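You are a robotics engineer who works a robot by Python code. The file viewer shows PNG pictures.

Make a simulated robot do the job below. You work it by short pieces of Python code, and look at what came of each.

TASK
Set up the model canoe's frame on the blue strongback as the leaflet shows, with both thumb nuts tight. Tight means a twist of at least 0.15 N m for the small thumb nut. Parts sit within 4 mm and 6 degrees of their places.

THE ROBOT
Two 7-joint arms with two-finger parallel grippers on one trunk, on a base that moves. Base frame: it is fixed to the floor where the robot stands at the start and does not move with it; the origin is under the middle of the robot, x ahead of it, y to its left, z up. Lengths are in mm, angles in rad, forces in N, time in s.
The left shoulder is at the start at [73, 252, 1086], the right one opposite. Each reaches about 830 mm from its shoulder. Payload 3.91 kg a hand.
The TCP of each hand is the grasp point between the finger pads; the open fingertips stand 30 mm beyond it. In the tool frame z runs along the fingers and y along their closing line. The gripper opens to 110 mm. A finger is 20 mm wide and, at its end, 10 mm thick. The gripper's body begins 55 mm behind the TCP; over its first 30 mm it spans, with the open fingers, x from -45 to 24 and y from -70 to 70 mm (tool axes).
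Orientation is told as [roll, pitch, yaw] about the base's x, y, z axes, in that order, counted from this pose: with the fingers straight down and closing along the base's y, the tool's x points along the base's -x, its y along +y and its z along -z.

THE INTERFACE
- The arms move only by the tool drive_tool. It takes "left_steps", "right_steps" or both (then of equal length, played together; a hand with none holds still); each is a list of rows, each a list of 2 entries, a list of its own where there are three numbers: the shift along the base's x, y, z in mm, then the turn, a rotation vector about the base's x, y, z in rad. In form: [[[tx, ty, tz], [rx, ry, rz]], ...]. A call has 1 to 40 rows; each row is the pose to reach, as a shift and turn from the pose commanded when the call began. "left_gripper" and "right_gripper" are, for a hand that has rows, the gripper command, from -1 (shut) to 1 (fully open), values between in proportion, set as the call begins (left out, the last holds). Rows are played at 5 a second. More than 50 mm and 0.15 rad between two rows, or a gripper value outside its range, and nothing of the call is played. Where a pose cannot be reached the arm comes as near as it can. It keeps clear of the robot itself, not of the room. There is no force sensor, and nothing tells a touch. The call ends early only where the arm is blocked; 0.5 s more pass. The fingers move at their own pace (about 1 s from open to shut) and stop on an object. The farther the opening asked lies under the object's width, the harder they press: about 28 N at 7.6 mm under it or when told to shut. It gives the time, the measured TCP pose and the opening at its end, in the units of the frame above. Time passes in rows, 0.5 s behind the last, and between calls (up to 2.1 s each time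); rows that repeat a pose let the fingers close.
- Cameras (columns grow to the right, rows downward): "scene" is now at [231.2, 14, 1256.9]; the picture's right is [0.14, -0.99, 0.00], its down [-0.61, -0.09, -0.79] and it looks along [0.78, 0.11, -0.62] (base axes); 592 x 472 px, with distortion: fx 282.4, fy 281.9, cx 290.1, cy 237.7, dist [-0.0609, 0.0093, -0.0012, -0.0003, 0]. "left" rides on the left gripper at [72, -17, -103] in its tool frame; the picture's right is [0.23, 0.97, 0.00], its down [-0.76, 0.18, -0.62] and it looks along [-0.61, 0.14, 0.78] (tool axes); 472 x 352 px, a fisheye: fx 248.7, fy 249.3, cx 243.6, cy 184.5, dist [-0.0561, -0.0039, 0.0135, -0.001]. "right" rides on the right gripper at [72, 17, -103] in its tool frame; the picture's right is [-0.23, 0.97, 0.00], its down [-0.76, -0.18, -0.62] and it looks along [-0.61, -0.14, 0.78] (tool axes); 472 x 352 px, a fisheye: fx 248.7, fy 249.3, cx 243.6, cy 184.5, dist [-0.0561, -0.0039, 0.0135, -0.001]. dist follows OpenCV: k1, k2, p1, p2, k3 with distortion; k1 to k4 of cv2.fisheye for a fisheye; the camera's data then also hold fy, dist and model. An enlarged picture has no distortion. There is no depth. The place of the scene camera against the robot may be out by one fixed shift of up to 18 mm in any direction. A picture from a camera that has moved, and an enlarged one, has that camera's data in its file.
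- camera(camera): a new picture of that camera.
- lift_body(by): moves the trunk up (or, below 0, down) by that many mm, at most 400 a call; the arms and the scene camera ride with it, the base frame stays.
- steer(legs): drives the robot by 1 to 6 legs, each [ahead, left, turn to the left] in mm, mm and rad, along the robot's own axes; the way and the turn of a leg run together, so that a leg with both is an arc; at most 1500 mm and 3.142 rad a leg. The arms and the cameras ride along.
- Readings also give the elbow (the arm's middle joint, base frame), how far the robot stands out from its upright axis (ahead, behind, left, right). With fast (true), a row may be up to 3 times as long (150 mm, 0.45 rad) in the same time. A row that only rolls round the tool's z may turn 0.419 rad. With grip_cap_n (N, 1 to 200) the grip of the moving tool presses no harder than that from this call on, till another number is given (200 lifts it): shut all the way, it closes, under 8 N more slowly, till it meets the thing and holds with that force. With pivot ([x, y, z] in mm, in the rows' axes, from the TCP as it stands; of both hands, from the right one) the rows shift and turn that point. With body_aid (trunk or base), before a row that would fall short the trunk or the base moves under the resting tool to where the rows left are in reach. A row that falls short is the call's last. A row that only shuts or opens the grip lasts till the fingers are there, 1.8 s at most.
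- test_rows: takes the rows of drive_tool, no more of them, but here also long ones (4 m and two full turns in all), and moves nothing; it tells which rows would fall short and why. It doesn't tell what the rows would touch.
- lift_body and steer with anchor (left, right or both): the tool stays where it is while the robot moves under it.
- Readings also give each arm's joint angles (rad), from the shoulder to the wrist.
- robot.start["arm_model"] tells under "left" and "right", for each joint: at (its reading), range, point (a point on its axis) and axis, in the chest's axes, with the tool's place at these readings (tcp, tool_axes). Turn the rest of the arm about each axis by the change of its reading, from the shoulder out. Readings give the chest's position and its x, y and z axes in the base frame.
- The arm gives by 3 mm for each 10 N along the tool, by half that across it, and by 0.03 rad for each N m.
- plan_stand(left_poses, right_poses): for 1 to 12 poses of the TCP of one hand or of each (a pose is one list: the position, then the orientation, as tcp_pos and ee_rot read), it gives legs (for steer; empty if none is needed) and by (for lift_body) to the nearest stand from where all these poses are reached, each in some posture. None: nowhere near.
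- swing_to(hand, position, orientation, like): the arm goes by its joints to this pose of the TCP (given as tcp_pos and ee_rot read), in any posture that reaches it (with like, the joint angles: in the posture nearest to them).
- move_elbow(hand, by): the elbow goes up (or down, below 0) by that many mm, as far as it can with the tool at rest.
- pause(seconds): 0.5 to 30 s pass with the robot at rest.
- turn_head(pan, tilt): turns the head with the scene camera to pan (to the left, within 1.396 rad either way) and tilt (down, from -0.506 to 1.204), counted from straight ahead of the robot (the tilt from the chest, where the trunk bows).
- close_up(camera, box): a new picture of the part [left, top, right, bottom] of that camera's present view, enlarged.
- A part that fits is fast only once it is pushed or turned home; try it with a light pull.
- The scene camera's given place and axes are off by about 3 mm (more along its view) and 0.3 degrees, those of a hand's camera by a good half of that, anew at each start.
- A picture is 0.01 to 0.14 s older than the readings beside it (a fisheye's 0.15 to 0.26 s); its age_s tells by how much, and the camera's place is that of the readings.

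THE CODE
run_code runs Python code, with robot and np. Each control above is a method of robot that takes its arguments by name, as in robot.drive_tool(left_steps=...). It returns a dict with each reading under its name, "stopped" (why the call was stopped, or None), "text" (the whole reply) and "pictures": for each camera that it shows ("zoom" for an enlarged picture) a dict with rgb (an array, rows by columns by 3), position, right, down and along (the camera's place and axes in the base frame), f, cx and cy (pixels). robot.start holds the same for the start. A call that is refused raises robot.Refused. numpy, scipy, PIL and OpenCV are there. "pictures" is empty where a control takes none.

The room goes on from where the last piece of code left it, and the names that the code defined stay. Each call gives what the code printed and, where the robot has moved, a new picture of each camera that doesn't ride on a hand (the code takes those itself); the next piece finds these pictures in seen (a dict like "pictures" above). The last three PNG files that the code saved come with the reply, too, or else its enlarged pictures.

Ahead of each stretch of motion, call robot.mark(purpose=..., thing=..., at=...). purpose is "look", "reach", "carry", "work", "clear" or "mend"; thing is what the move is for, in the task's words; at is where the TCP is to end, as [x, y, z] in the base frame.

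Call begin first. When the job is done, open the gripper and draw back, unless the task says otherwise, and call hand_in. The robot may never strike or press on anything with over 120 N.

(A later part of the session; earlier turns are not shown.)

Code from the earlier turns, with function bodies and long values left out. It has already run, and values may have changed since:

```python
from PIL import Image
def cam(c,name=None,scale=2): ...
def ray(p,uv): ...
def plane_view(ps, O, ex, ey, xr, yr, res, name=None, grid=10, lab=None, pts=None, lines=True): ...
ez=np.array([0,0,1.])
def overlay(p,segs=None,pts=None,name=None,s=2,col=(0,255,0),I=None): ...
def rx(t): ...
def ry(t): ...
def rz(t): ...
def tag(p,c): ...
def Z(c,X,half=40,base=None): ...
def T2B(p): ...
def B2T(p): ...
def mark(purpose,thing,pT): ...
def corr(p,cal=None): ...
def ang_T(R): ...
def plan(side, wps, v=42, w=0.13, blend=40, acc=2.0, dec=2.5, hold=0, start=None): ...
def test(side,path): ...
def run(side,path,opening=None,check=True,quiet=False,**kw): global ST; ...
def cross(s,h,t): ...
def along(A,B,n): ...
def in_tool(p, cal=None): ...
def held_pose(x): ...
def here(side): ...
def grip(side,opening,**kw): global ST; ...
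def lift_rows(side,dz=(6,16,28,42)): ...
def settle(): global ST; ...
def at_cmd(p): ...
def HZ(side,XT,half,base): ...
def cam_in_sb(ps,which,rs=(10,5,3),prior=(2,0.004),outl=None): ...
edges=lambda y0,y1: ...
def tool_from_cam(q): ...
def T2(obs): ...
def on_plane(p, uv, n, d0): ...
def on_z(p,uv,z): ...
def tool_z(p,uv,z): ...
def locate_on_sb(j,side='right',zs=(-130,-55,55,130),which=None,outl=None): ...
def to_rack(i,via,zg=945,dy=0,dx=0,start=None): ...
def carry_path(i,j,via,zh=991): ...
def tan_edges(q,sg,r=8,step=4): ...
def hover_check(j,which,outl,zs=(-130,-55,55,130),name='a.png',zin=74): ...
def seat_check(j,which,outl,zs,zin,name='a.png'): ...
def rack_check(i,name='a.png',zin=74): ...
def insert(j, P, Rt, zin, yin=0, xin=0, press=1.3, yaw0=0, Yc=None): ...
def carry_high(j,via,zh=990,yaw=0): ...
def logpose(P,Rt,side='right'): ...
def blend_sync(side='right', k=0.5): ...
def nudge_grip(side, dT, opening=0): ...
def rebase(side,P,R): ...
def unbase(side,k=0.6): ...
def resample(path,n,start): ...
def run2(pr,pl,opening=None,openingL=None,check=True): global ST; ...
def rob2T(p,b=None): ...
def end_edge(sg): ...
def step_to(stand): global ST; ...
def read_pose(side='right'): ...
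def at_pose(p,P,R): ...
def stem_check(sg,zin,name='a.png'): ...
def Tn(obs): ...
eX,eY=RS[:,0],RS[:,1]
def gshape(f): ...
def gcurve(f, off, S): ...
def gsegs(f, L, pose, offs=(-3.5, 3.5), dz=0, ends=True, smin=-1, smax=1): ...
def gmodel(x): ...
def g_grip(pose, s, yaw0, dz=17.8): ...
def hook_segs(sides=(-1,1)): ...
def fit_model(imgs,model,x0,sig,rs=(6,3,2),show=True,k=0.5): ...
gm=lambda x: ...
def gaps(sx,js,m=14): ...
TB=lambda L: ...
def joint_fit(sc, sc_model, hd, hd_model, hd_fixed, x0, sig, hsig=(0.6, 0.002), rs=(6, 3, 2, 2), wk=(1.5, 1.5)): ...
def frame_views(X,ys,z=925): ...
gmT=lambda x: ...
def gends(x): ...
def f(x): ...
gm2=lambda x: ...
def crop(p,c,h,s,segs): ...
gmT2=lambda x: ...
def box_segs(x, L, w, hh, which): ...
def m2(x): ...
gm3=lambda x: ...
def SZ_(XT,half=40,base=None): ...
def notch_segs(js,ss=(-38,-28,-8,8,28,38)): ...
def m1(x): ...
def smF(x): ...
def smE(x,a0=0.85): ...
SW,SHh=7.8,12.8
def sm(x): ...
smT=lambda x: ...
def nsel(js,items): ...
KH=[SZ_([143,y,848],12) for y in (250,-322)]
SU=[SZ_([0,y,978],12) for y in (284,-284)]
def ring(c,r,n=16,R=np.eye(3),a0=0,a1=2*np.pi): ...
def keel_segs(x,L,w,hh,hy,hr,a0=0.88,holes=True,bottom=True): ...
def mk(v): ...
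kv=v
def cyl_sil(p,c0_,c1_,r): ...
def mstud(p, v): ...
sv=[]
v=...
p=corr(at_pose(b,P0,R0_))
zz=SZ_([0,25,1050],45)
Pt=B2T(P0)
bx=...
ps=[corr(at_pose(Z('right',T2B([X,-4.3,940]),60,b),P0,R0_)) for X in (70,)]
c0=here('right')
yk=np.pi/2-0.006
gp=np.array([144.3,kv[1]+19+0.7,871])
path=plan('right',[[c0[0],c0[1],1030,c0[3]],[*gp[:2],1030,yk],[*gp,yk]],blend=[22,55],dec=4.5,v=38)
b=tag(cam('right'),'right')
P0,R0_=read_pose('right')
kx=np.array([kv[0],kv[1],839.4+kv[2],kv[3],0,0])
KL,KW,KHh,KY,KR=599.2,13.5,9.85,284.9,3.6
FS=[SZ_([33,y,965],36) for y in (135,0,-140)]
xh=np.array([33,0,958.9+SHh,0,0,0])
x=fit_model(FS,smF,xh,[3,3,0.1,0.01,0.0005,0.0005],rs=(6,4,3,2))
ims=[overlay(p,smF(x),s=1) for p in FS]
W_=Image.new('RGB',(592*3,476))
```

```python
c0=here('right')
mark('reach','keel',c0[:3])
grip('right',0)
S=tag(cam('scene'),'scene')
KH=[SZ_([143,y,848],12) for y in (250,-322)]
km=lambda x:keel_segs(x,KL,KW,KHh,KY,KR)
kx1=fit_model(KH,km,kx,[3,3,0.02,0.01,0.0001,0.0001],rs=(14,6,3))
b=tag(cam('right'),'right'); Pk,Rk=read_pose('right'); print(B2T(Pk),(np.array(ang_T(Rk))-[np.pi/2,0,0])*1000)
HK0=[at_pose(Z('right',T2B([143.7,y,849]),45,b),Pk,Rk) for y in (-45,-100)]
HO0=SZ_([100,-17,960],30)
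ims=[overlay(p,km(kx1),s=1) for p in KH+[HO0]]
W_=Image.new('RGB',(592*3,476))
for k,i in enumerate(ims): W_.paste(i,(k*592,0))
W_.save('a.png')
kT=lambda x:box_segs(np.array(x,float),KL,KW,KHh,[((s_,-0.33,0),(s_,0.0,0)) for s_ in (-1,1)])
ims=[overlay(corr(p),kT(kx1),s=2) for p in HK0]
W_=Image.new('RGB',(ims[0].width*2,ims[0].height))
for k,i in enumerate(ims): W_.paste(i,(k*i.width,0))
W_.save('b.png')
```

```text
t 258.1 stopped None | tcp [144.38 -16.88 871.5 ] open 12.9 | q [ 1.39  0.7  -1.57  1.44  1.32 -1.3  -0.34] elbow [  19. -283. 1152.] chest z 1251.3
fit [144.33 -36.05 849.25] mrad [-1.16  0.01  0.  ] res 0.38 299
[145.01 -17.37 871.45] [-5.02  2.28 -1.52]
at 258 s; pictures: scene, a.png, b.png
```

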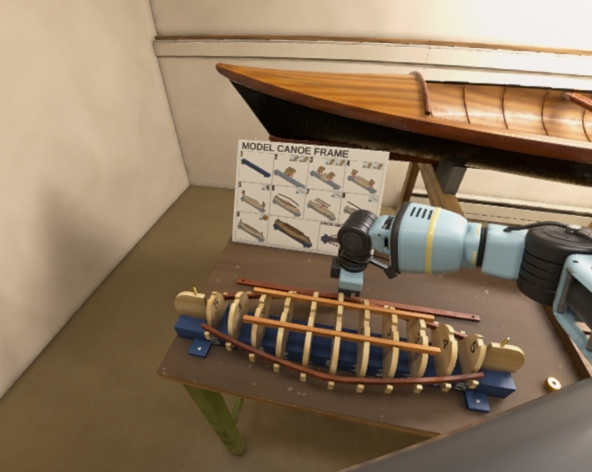

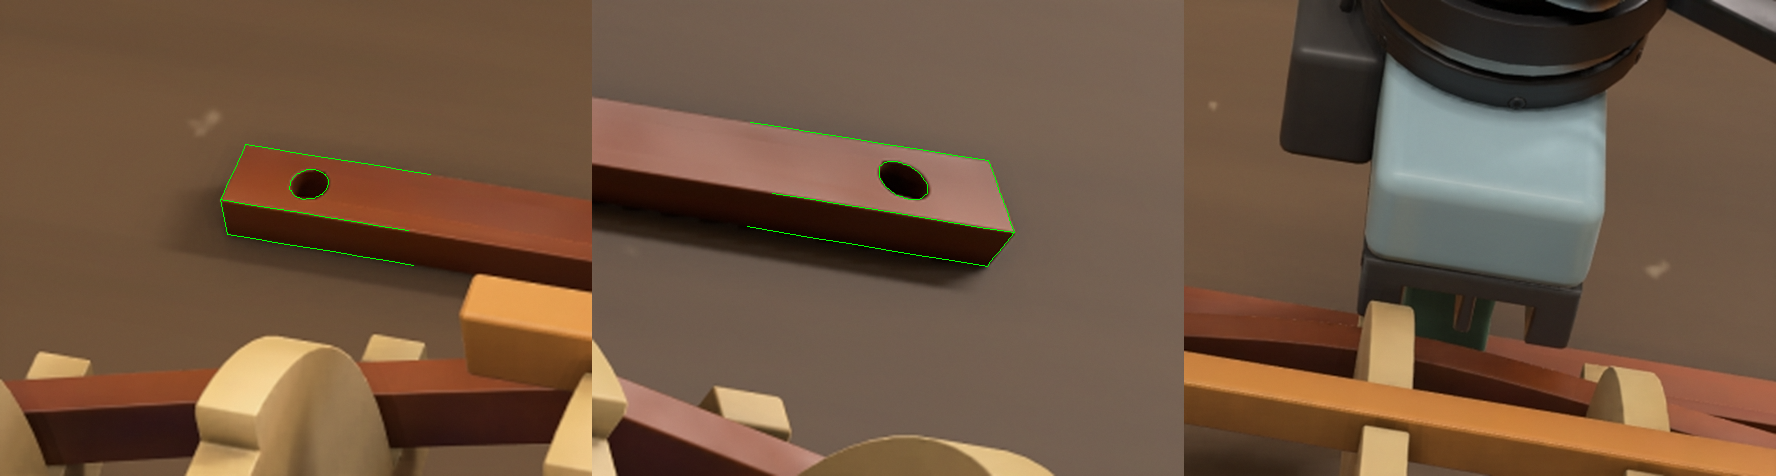

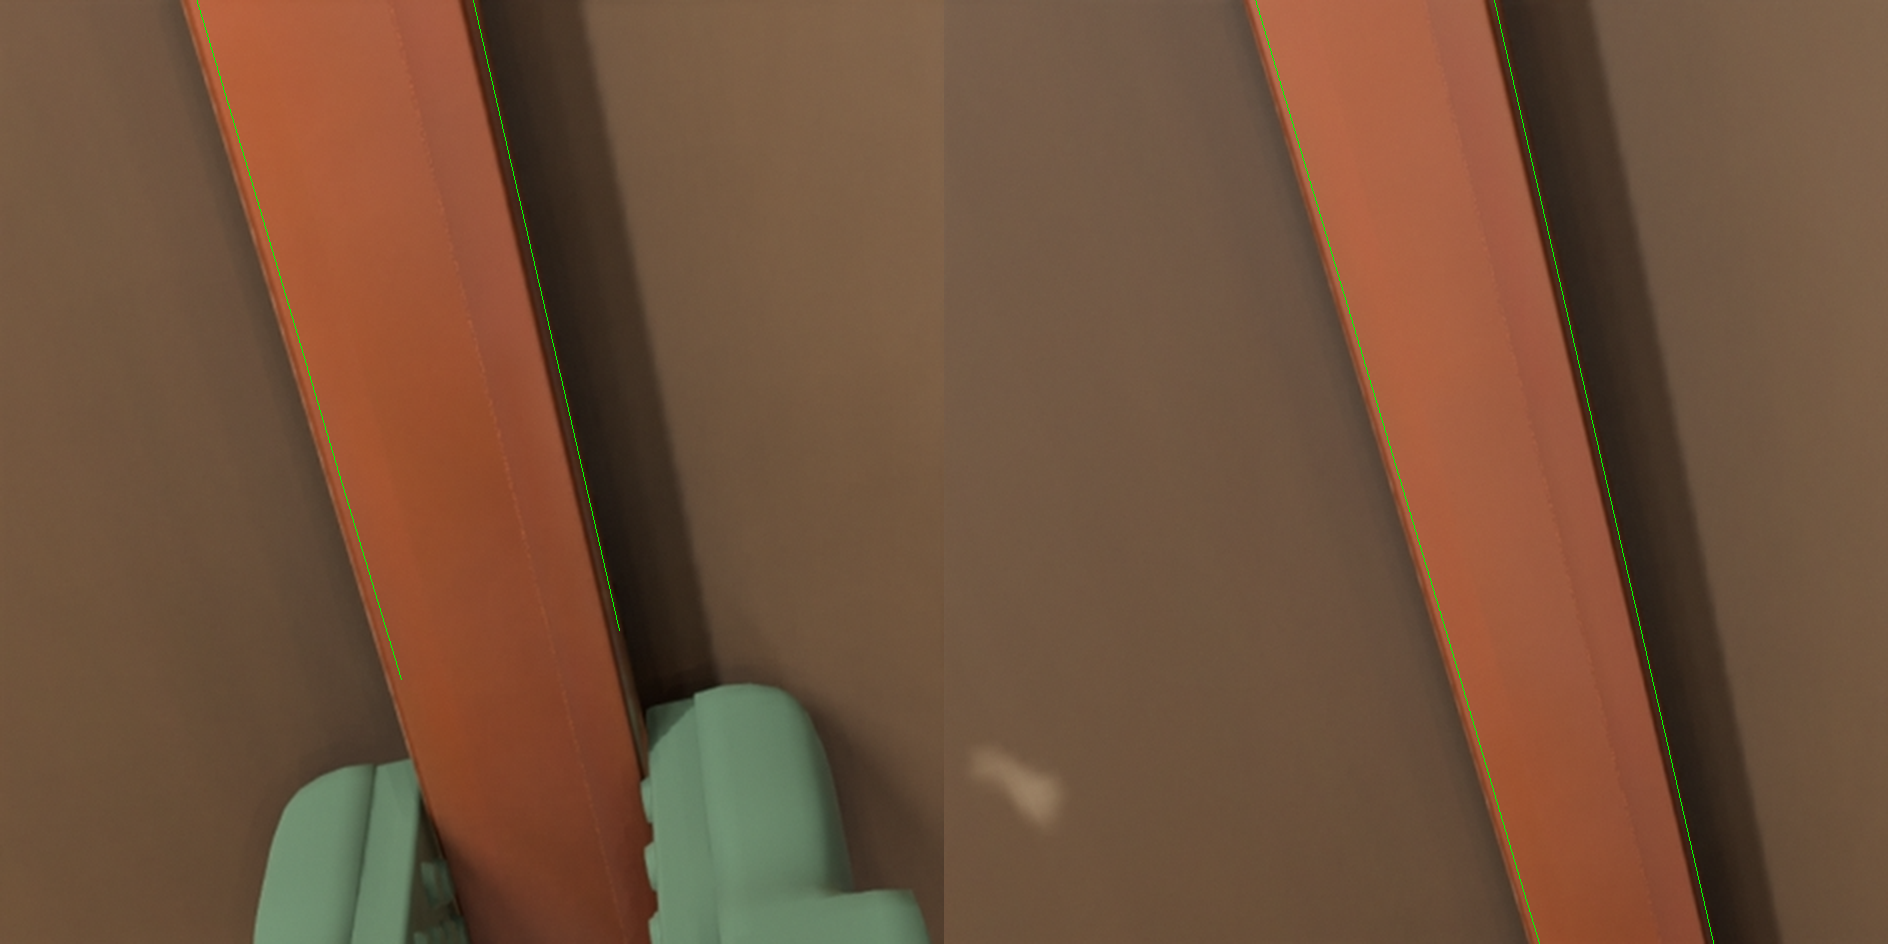

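```python
c0=here('right')
hvK=np.array([-0.2,19.1,1026,np.pi/2-0.005,0,0])
path=plan('right',[[c0[0],c0[1],1056,c0[3]],[*hvK[:2],1056,hvK[3]],hvK],blend=[60,25],acc=3,dec=3.5,v=34)
print(len(path),test('right',path)); print(np.round(np.array(path)[:,:3]))
mark('carry','keel',[0,19,996])
run('right',path)
settle()
def keel_look(zc):
    global S,KH,b,P0,R0_,HK
    S=tag(cam('scene'),'scene')
    KH=[SZ_([0,y,zc],14) for y in (282,-282)]
    b=tag(cam('right'),'right'); P0,R0_=read_pose('right'); print(B2T(P0),(np.array(ang_T(R0_))-[np.pi/2,0,0])*1000,'cmd',here('right')[:3])
keel_look(995)
HK=[at_pose(Z('right',P0+R0_@(Rk.T@(T2B([143.7,y,849])-Pk)),45,b),P0,R0_) for y in (-45,-100)]
xh=np.array([0,-0.5,B2T(P0)[2]-22.2,0,0,0])
studs=lambda p,e:mstud(p,np.array([[0,284.3,988.3,2.47,1.55],[-0.4,-285.3,988.3,2.47,1.55]][e]))
ims=[overlay(p,np.r_[km(xh),studs(p,e)],s=1) for e,p in enumerate(KH)]
W_=Image.new('RGB',(592*2,476))
for k,i in enumerate(ims): W_.paste(i,(k*592,0))
W_.resize((1894,762),Image.LANCZOS).save('a.png')
ims=[overlay(corr(p),np.r_[kT(xh),notch_segs((0,-1,-2))],s=2) for p in HK]
W_=Image.new('RGB',(ims[0].width*2,ims[0].height))
for k,i in enumerate(ims): W_.paste(i,(k*i.width,0))
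W_.save('b.png')
```

```text
13 every row is in reach
[[ 144.  -16.  877.]
 [ 144.  -16.  894.]
 [ 144.  -16.  922.]
 [ 144.  -16.  956.]
 [ 144.  -16.  990.]
 [ 140.  -15. 1023.]
 [ 120.  -10. 1049.]
 [  88.   -3. 1056.]
 [  55.    6. 1056.]
 [  22.   14. 1056.]
 [   3.   18. 1045.]
 [  -0.   19. 1031.]
 [  -0.   19. 1026.]]
t 261.0 stopped None | tcp [  -0.56   18.72 1026.2 ] open 12.8 | q [ 1.6   0.74 -1.49  2.06  1.46 -1.6   0.19] elbow [  29. -289. 1210.] chest z 1251.0
[   0.43   18.37 1027.01] [ 1.17 -0.68 -1.8 ] cmd [  -0.2   19.1 1026. ]
at 262 s; pictures: scene, a.png, b.png
```

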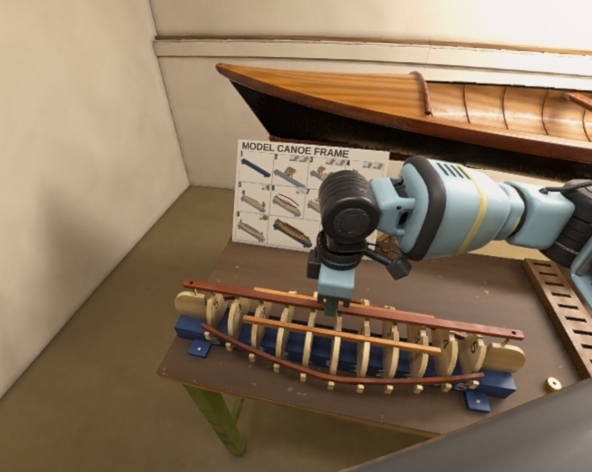

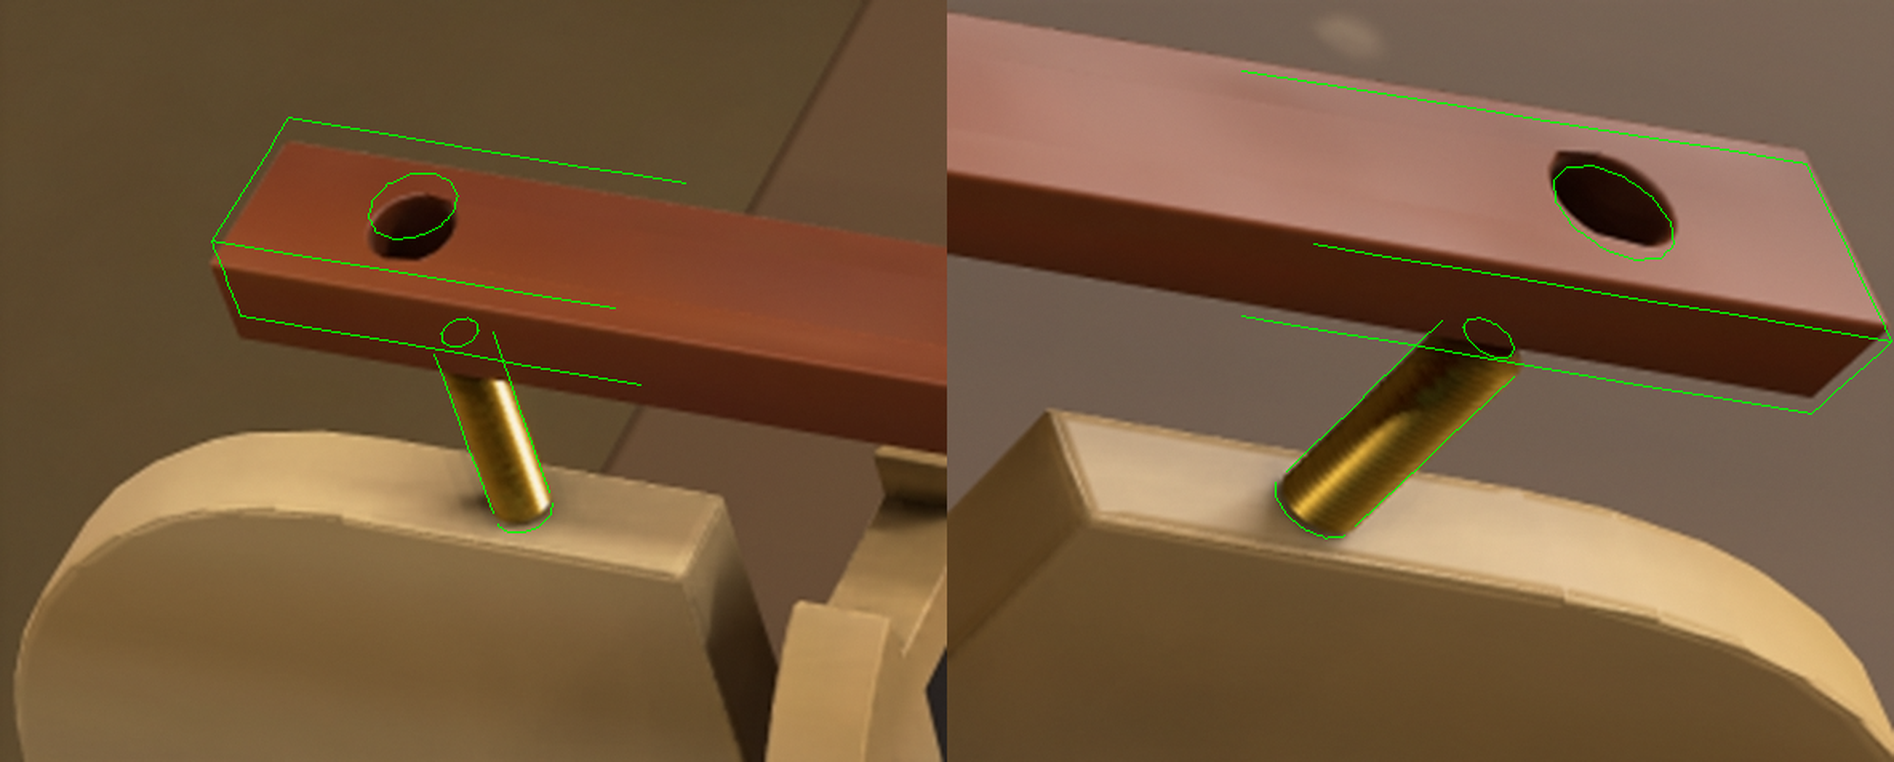

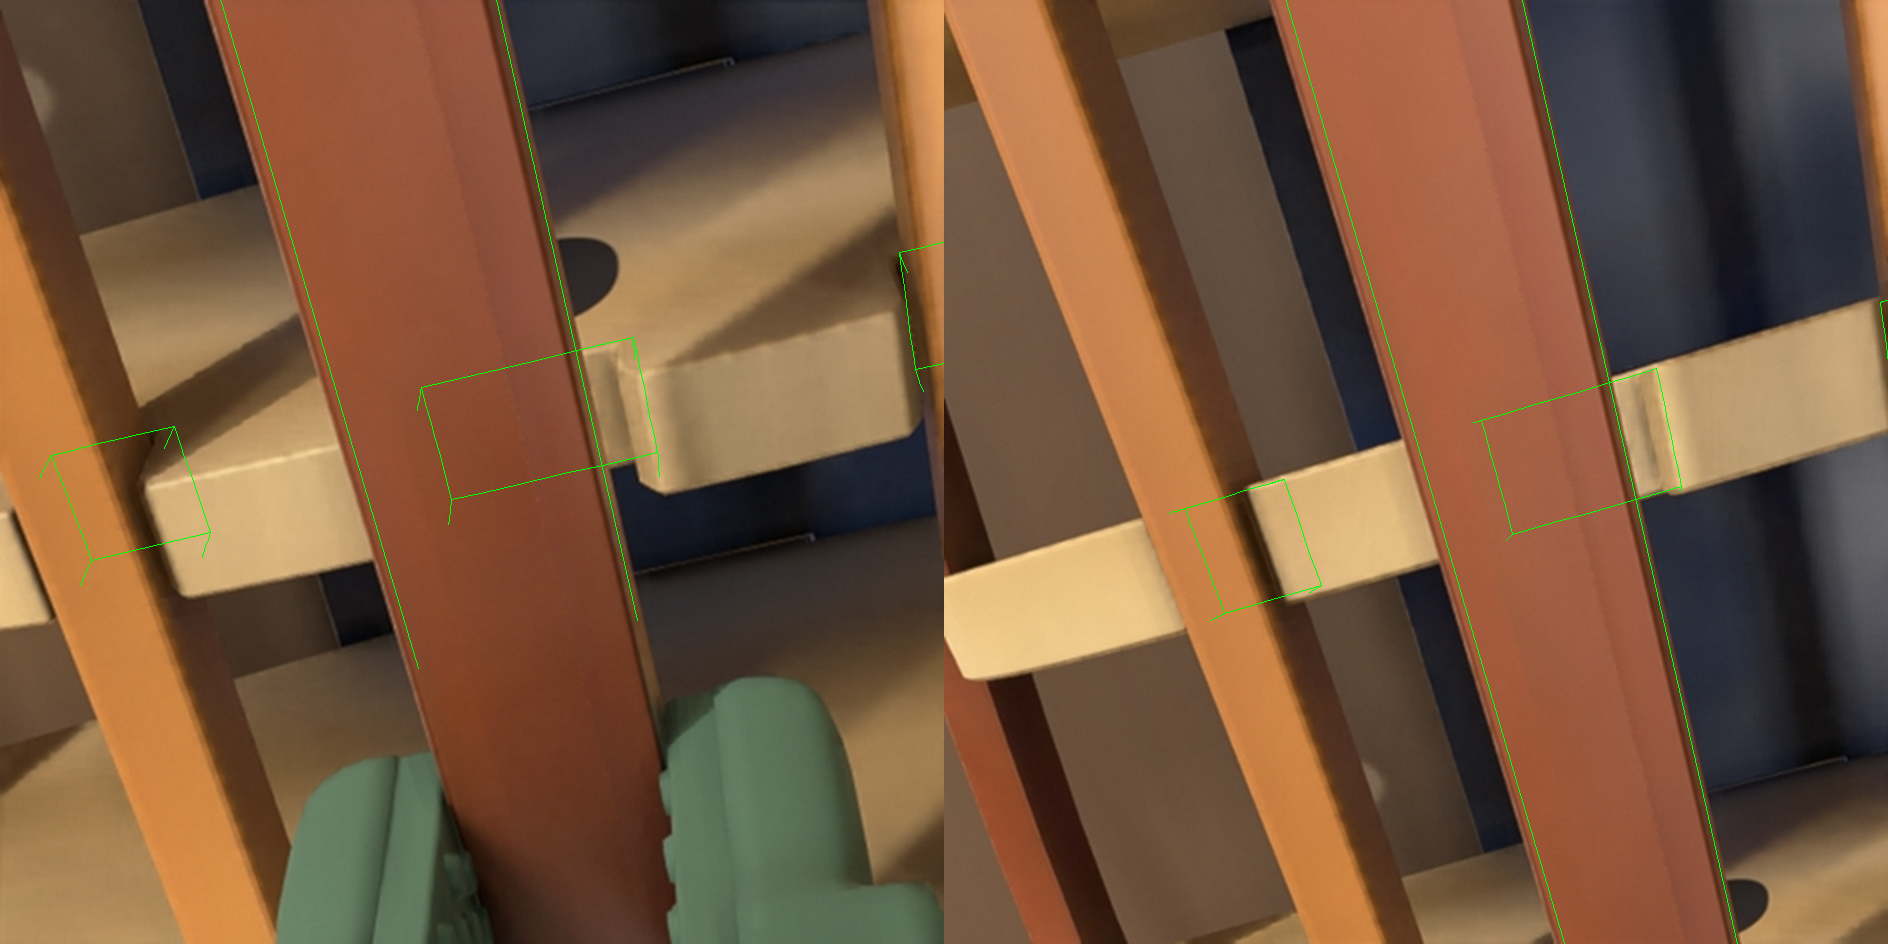

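```python
def stem_segs(v,e):
    # v: X,Y of stud; top face edges of the stem
    s=1 if e==0 else -1
    P=lambda x,y:[v[0]+x,v[1]+s*y,963.9]
    L=[(P(4.3,-15),P(4.3,-5)),(P(4.3,6),P(4.3,14)),(P(-4.3,-15),P(-4.3,12)),(P(-4.3,-15),P(4.3,-15))]
    return T2B(np.array(L,float).reshape(-1,3)).reshape(-1,2,3)
SV=[]
for e,y in enumerate((284.5,-285.2)):
    v=fit_model([SU[e]],lambda v:stem_segs(v,e),np.array([0,y]),[2,2],rs=(8,4),show=False); print('stem',v); SV.append(v)
def holes(x):
    R=rx(x[4])@ry(x[5])@rz(x[3]); return np.array([x[:3]+R@[0,e*KY,-KHh] for e in (1,-1)])
xh=np.array([0,-0.35,1004.4,0.005,0,0])
for sg in ([1,0.4,0.7,0.01,0.004,0.001],[1,0.05,0.7,0.01,0.02,0.001],[1,2,0.7,0.01,0.0002,0.001]):
    x=fit_model(KH,km,xh,np.array(sg)*[3,1,1,3,1,1],rs=(14,6,3)); print(holes(x).round(1))
ims=[overlay(p,np.r_[km(x),stem_segs(SV[e],e)],s=1) for e,p in enumerate(KH)]+[overlay(p,np.r_[studs(p,e),stem_segs(SV[e],e)],s=1) for e,p in enumerate(SU)]
W_=Image.new('RGB',(592*2,476*2))
for k,i in enumerate(ims): W_.paste(i,((k%2)*592,(k//2)*476))
W_.resize((1776,1428),Image.LANCZOS).save('a.png')
# in-hand change seen by the hand camera
for HH,PP,RR in ((HK0,Pk,Rk),(HK,P0,R0_)):
    def mt(v):
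        segs=kT(kx1+np.array([v[0],0,v[1],v[2],v[3],0]))
        return ((segs.reshape(-1,3)-Pk)@Rk@RR.T+PP).reshape(-1,2,3)
    print(fit_model([corr(p) for p in HH],mt,np.zeros(4),[2,2,0.02,0.02],rs=(10,5,4),show=False)*[1,1,1000,1000])
```

```text
stem [  0.62 284.  ]
stem [  -0.3  -284.64]
fit [  -0.21   -1.63 1004.45] mrad [ 2.57  2.38 -0.04] res 0.58 370
[[  -2.4  283.3  995.3]
 [   1.9 -286.5  993.9]]
fit [  -0.05   -0.36 1004.24] mrad [-1.69 -3.58 -0.07] res 0.63 368
[[  -1.   284.5  993.4]
 [   0.9 -285.3  995.4]]
fit [  -0.15   -1.13 1004.36] mrad [ 0.89  0.02 -0.04] res 0.62 368
[[  -1.8  283.8  994.5]
 [   1.5 -286.   994.5]]
[ 0.58  2.82  2.16 60.53]
[ 0.69  0.99 -2.12 -1.75]
at 262 s; pictures: a.png
```

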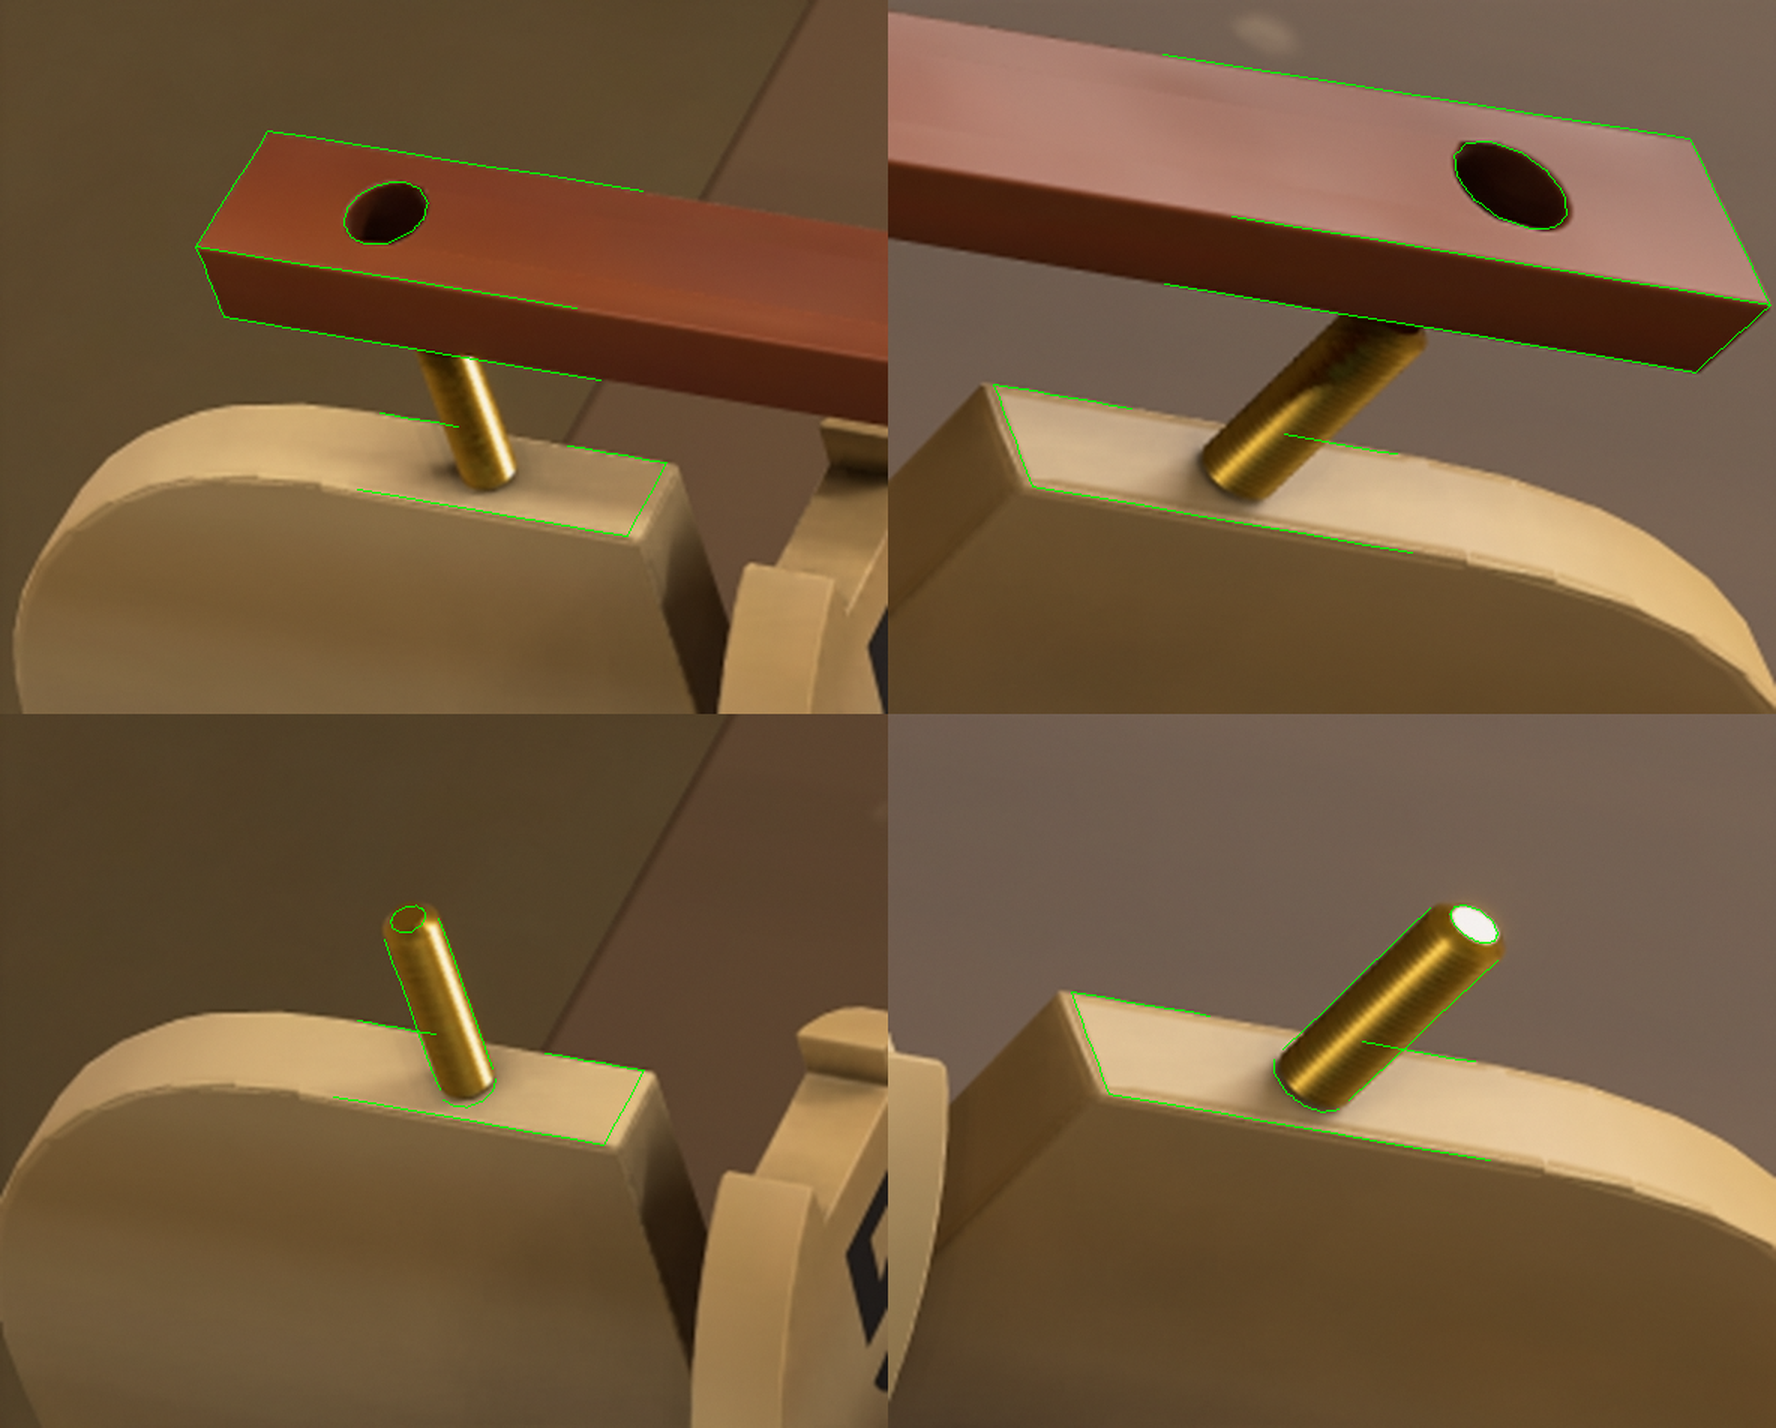

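```python
c0=here('right')
mark('carry','keel',[0,19,996])
run('right',[c0+np.array([0,0,dz,-0.0042,0.001,0]) for dz in (-1.8,-3.6)])
settle()
keel_look(992)
STUD=np.array([[0.2,284.2,988.3],[-0.4,-285.3,988.3]])
xh=np.array([0,-0.6,1000.7,0.0,-0.0015,0])
for sg in ([3,0.05,0.7,0.03,0.02,0.001],[3,2,0.7,0.03,0.0002,0.001]):
    x=fit_model(KH,km,xh,np.array(sg),rs=(14,6,3)); print((holes(x)-STUD).round(1))
studs=lambda p,e:mstud(p,np.r_[STUD[e],2.47,1.55])
ims=[overlay(p,np.r_[km(x),studs(p,e),ring(holes(x)[e],KR)],s=1) for e,p in enumerate(KH)]
W_=Image.new('RGB',(592*2,476))
for k,i in enumerate(ims): W_.paste(i,(k*592,0))
W_.resize((1894,762),Image.LANCZOS).save('a.png')
```

```text
t 262.2 stopped None | tcp [   0.54   18.49 1022.7 ] open 12.8 | q [ 1.59  0.74 -1.49  2.05  1.45 -1.6   0.19] elbow [  27. -287. 1207.] chest z 1251.0
[   0.18   18.19 1022.78] [ 1.29  0.34 -0.68] cmd [  -0.2   19.1 1022.4]
fit [  -0.21   -0.61 1000.51] mrad [ 4.63 -0.47 -0.02] res 0.66 368
[[-1.7  0.1  1.8]
 [ 1.5 -0.2  2.9]]
fit [  -0.22   -0.71 1000.52] mrad [ 4.98  0.02 -0.02] res 0.66 367
[[-1.8 -0.   2. ]
 [ 1.6 -0.3  2.8]]
at 263 s; pictures: scene, a.png
```

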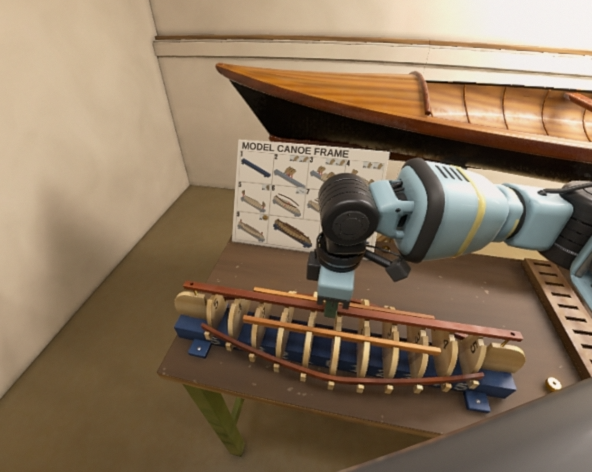

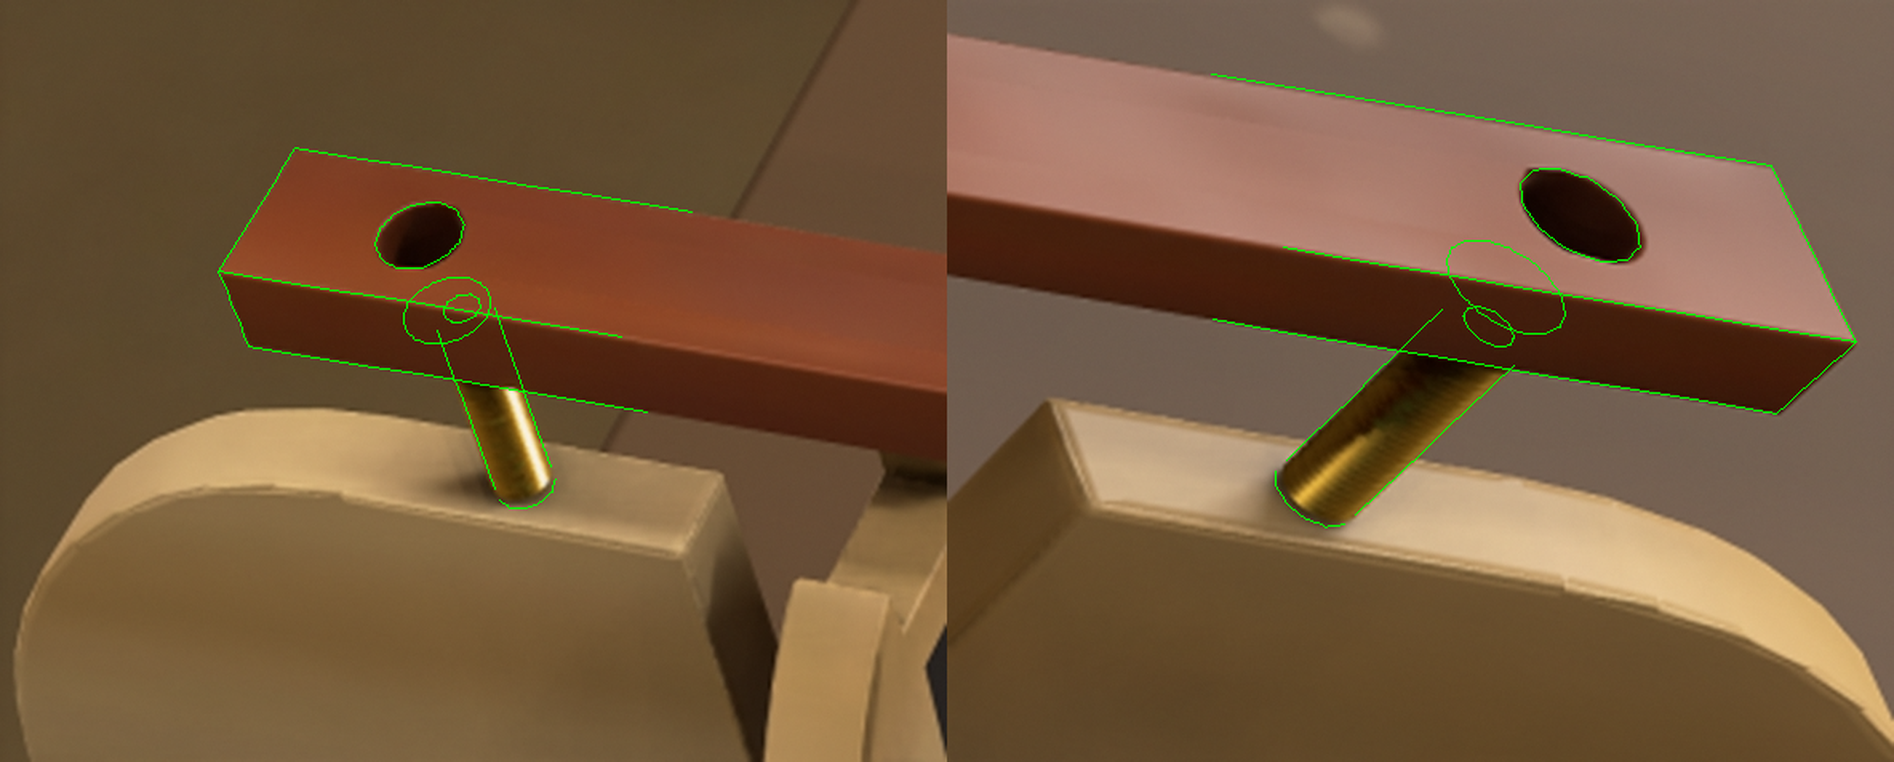

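```python
c0=here('right')
mark('carry','keel',[0,19,996])
run('right',[c0+np.array([0.1,0,dz,-0.005,0.0,0]) for dz in (-0.5,-1.2)])
settle()
keel_look(992)
xh=np.array([0,-0.6,999.4,0.0,-0.0015,0])
for sg in ([3,0.05,0.7,0.03,0.02,0.001],[3,2,0.7,0.03,0.0002,0.001]):
    x=fit_model(KH,km,xh,np.array(sg),rs=(14,6,3)); print((holes(x)-STUD).round(1))
ims=[overlay(p,np.r_[km(x),studs(p,e),ring(holes(x)[e],KR)],s=1) for e,p in enumerate(KH)]
W_=Image.new('RGB',(592*2,476))
for k,i in enumerate(ims): W_.paste(i,(k*592,0))
W_.resize((1894,762),Image.LANCZOS).save('a.png')
```

```text
t 263.4 stopped None | tcp [  -1.7    19.62 1021.1 ] open 12.8 | q [ 1.59  0.74 -1.5   2.05  1.45 -1.6   0.2 ] elbow [  29. -287. 1207.] chest z 1251.0
[  -0.82   19.01 1021.89] [-7.61  0.75 -0.59] cmd [  -0.1   19.1 1021.2]
fit [ -0.31  -0.61 999.25] mrad [-4.2  -0.07 -0.01] res 0.66 368
[[ 0.7  0.1  0.7]
 [-1.1 -0.2  1.5]]
fit [ -0.31  -0.63 999.25] mrad [-4.14  0.02 -0.01] res 0.66 368
[[ 0.7  0.1  0.7]
 [-1.1 -0.2  1.5]]
at 264 s; pictures: scene, a.png
```

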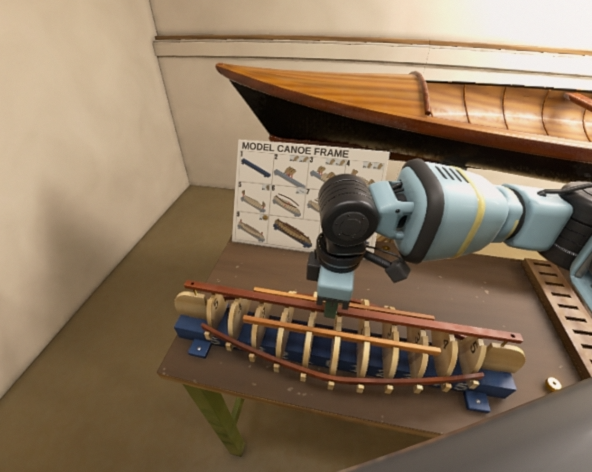

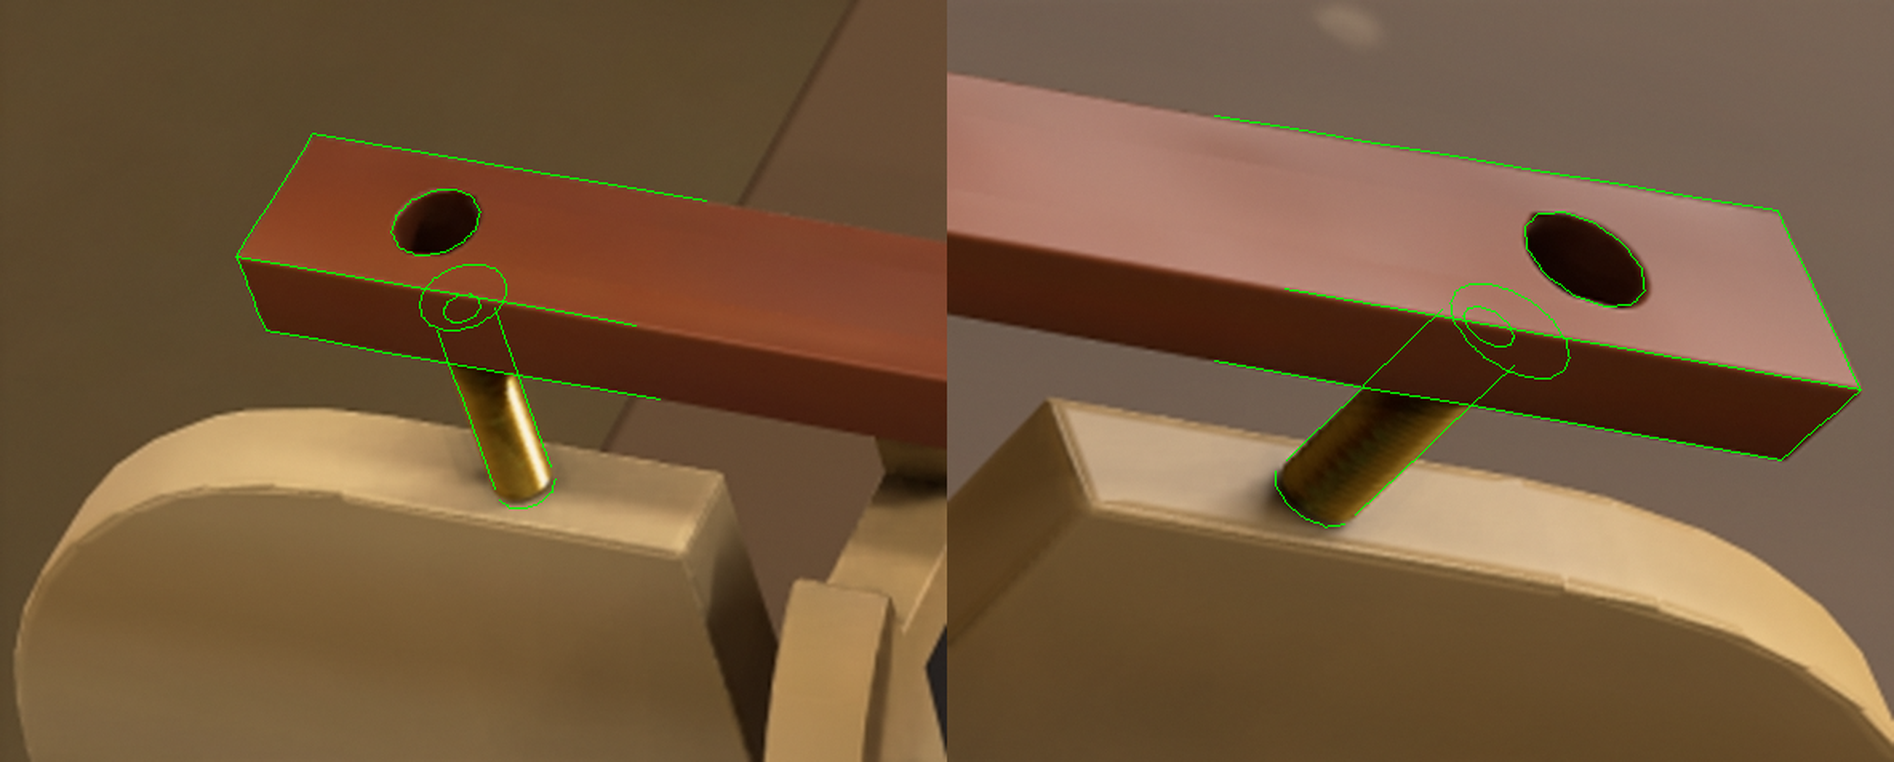

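```python
c0=here('right')
mark('carry','keel',[0,19,996])
run('right',[c0+np.array([0.25,0,dz,0.003*min(1,-dz/4),0.0,0]) for dz in (-1.2,-3,-5.5,-8.5,-11.5)])
settle()
keel_look(982)
xh=np.array([0,-0.6,987.9,0.0,-0.0015,0])
kmb=lambda x:keel_segs(x,KL,KW,KHh,KY,KR,holes=False)
for sg in ([3,0.05,0.7,0.03,0.02,0.001],):
    x=fit_model(KH,kmb,xh,np.array(sg),rs=(14,6,3)); print((holes(x)-STUD).round(1))
ims=[overlay(p,np.r_[kmb(x)],s=1) for e,p in enumerate(KH)]
W_=Image.new('RGB',(592*2,476))
for k,i in enumerate(ims): W_.paste(i,(k*592,0))
W_.resize((1894,762),Image.LANCZOS).save('a.png')
```

```text
t 265.3 stopped None | tcp [   1.33   18.06 1010.8 ] open 12.8 | q [ 1.57  0.73 -1.51  2.05  1.42 -1.58  0.19] elbow [  29. -289. 1202.] chest z 1251.0
[   0.1    17.76 1010.52] [-7.34  0.17  0.79] cmd [   0.15   19.1  1009.7 ]
fit [ -0.21  -0.61 988.59] mrad [-3.76  0.59 -0.05] res 0.6 307
[[ 0.7  0.1 -9.8]
 [-0.9 -0.2 -9.3]]
at 266 s; pictures: scene, a.png
```

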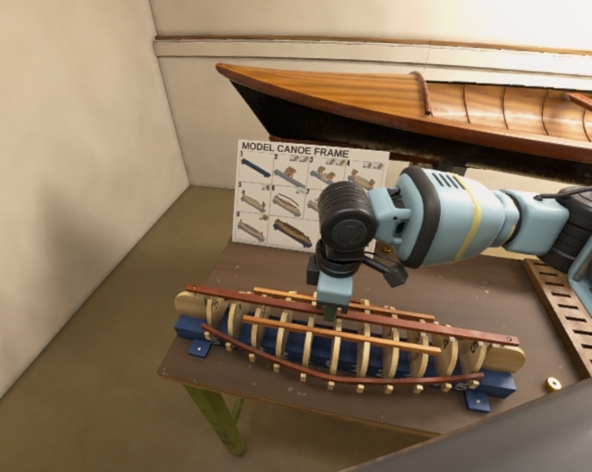

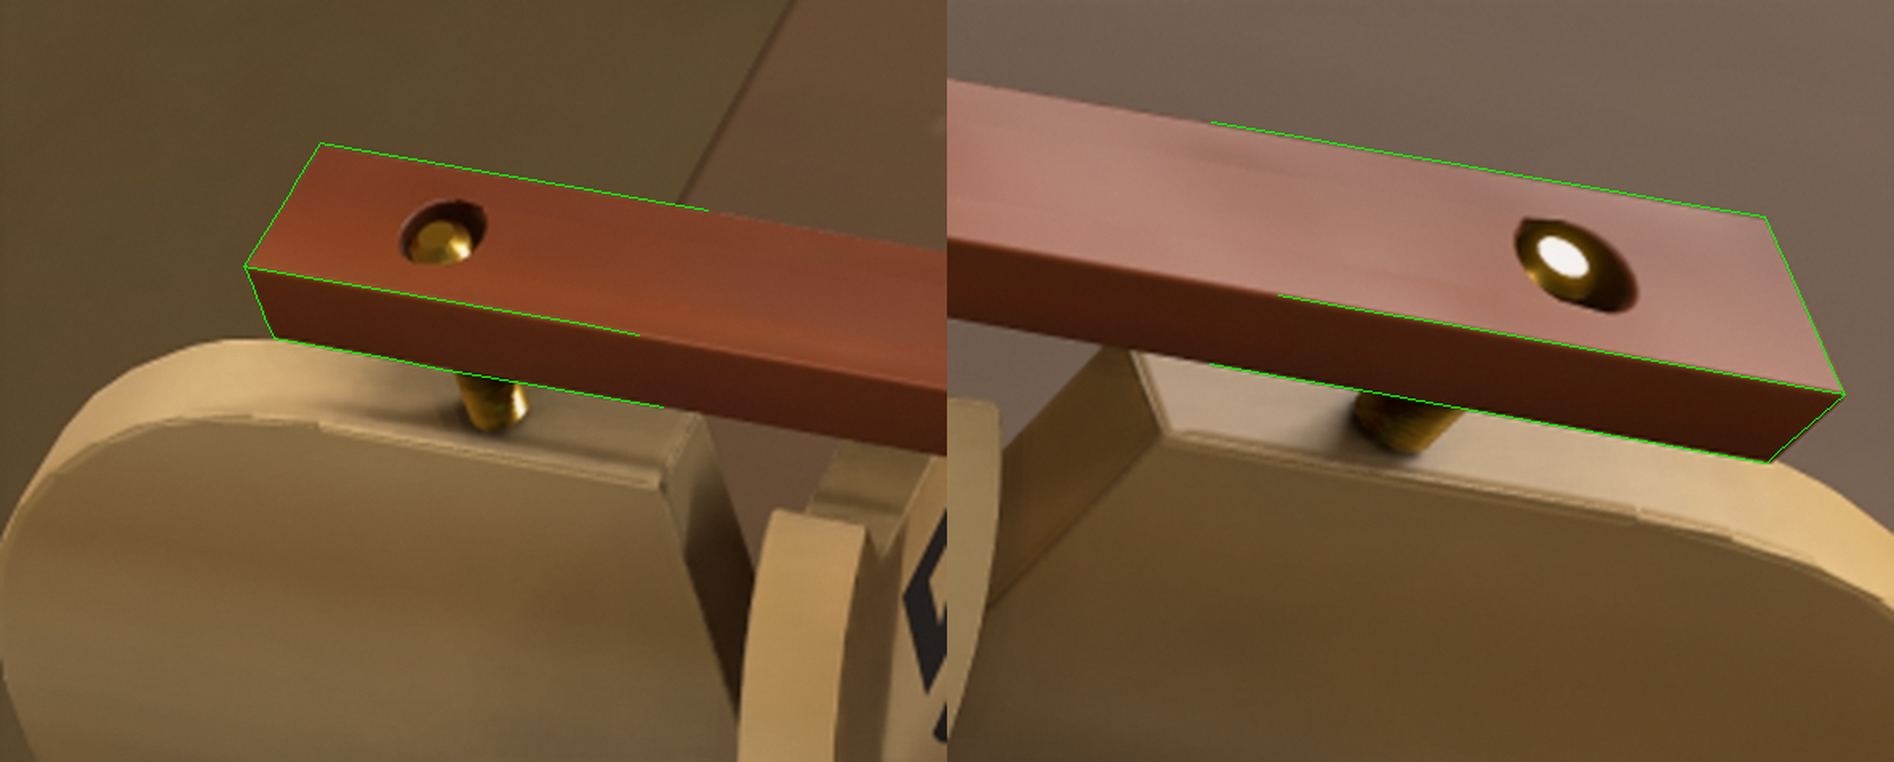

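```python
c0=here('right')
mark('carry','keel',[0,19,994.3])
run('right',[c0+np.array([0.0,0,dz,0.006*min(1,-dz/6),0.0,0]) for dz in (-2,-5,-8.5,-11.5,-14,-15.6)])
settle()
keel_look(972)
xh=np.array([0,-0.6,973.8,0.0,0,0])
for sg in ([3,0.05,0.7,0.03,0.02,0.001],):
    x=fit_model(KH,kmb,xh,np.array(sg),rs=(10,6,3)); print((holes(x)-STUD).round(1))
ims=[overlay(p,np.r_[kmb(x)],s=1) for e,p in enumerate(KH)]
W_=Image.new('RGB',(592*2,476))
for k,i in enumerate(ims): W_.paste(i,(k*592,0))
W_.resize((1894,762),Image.LANCZOS).save('a.png')
FS=[SZ_([0,y,968],42) for y in (170,-70,-190)]
W_=Image.new('RGB',(592*3,476))
for k,p in enumerate(FS): W_.paste(Image.fromarray(p['rgb']),(k*592,0))
W_.save('b.png')
```

```text
t 267.2 stopped None | tcp [ -0.55  19.26 996.7 ] open 12.8 | q [ 1.54  0.73 -1.52  2.04  1.39 -1.56  0.18] elbow [  28. -291. 1194.] chest z 1251.0
[ -0.29  19.19 996.89] [-0.27  3.01 -1.26] cmd [  0.15  19.1  994.1 ]
fit [ -0.1   -0.6  974.46] mrad [ 3.38  2.41 -0.21] res 0.61 295
[[ -1.3   0.1 -23. ]
 [  1.3  -0.2 -24.4]]
at 268 s; pictures: scene, a.png, b.png
```

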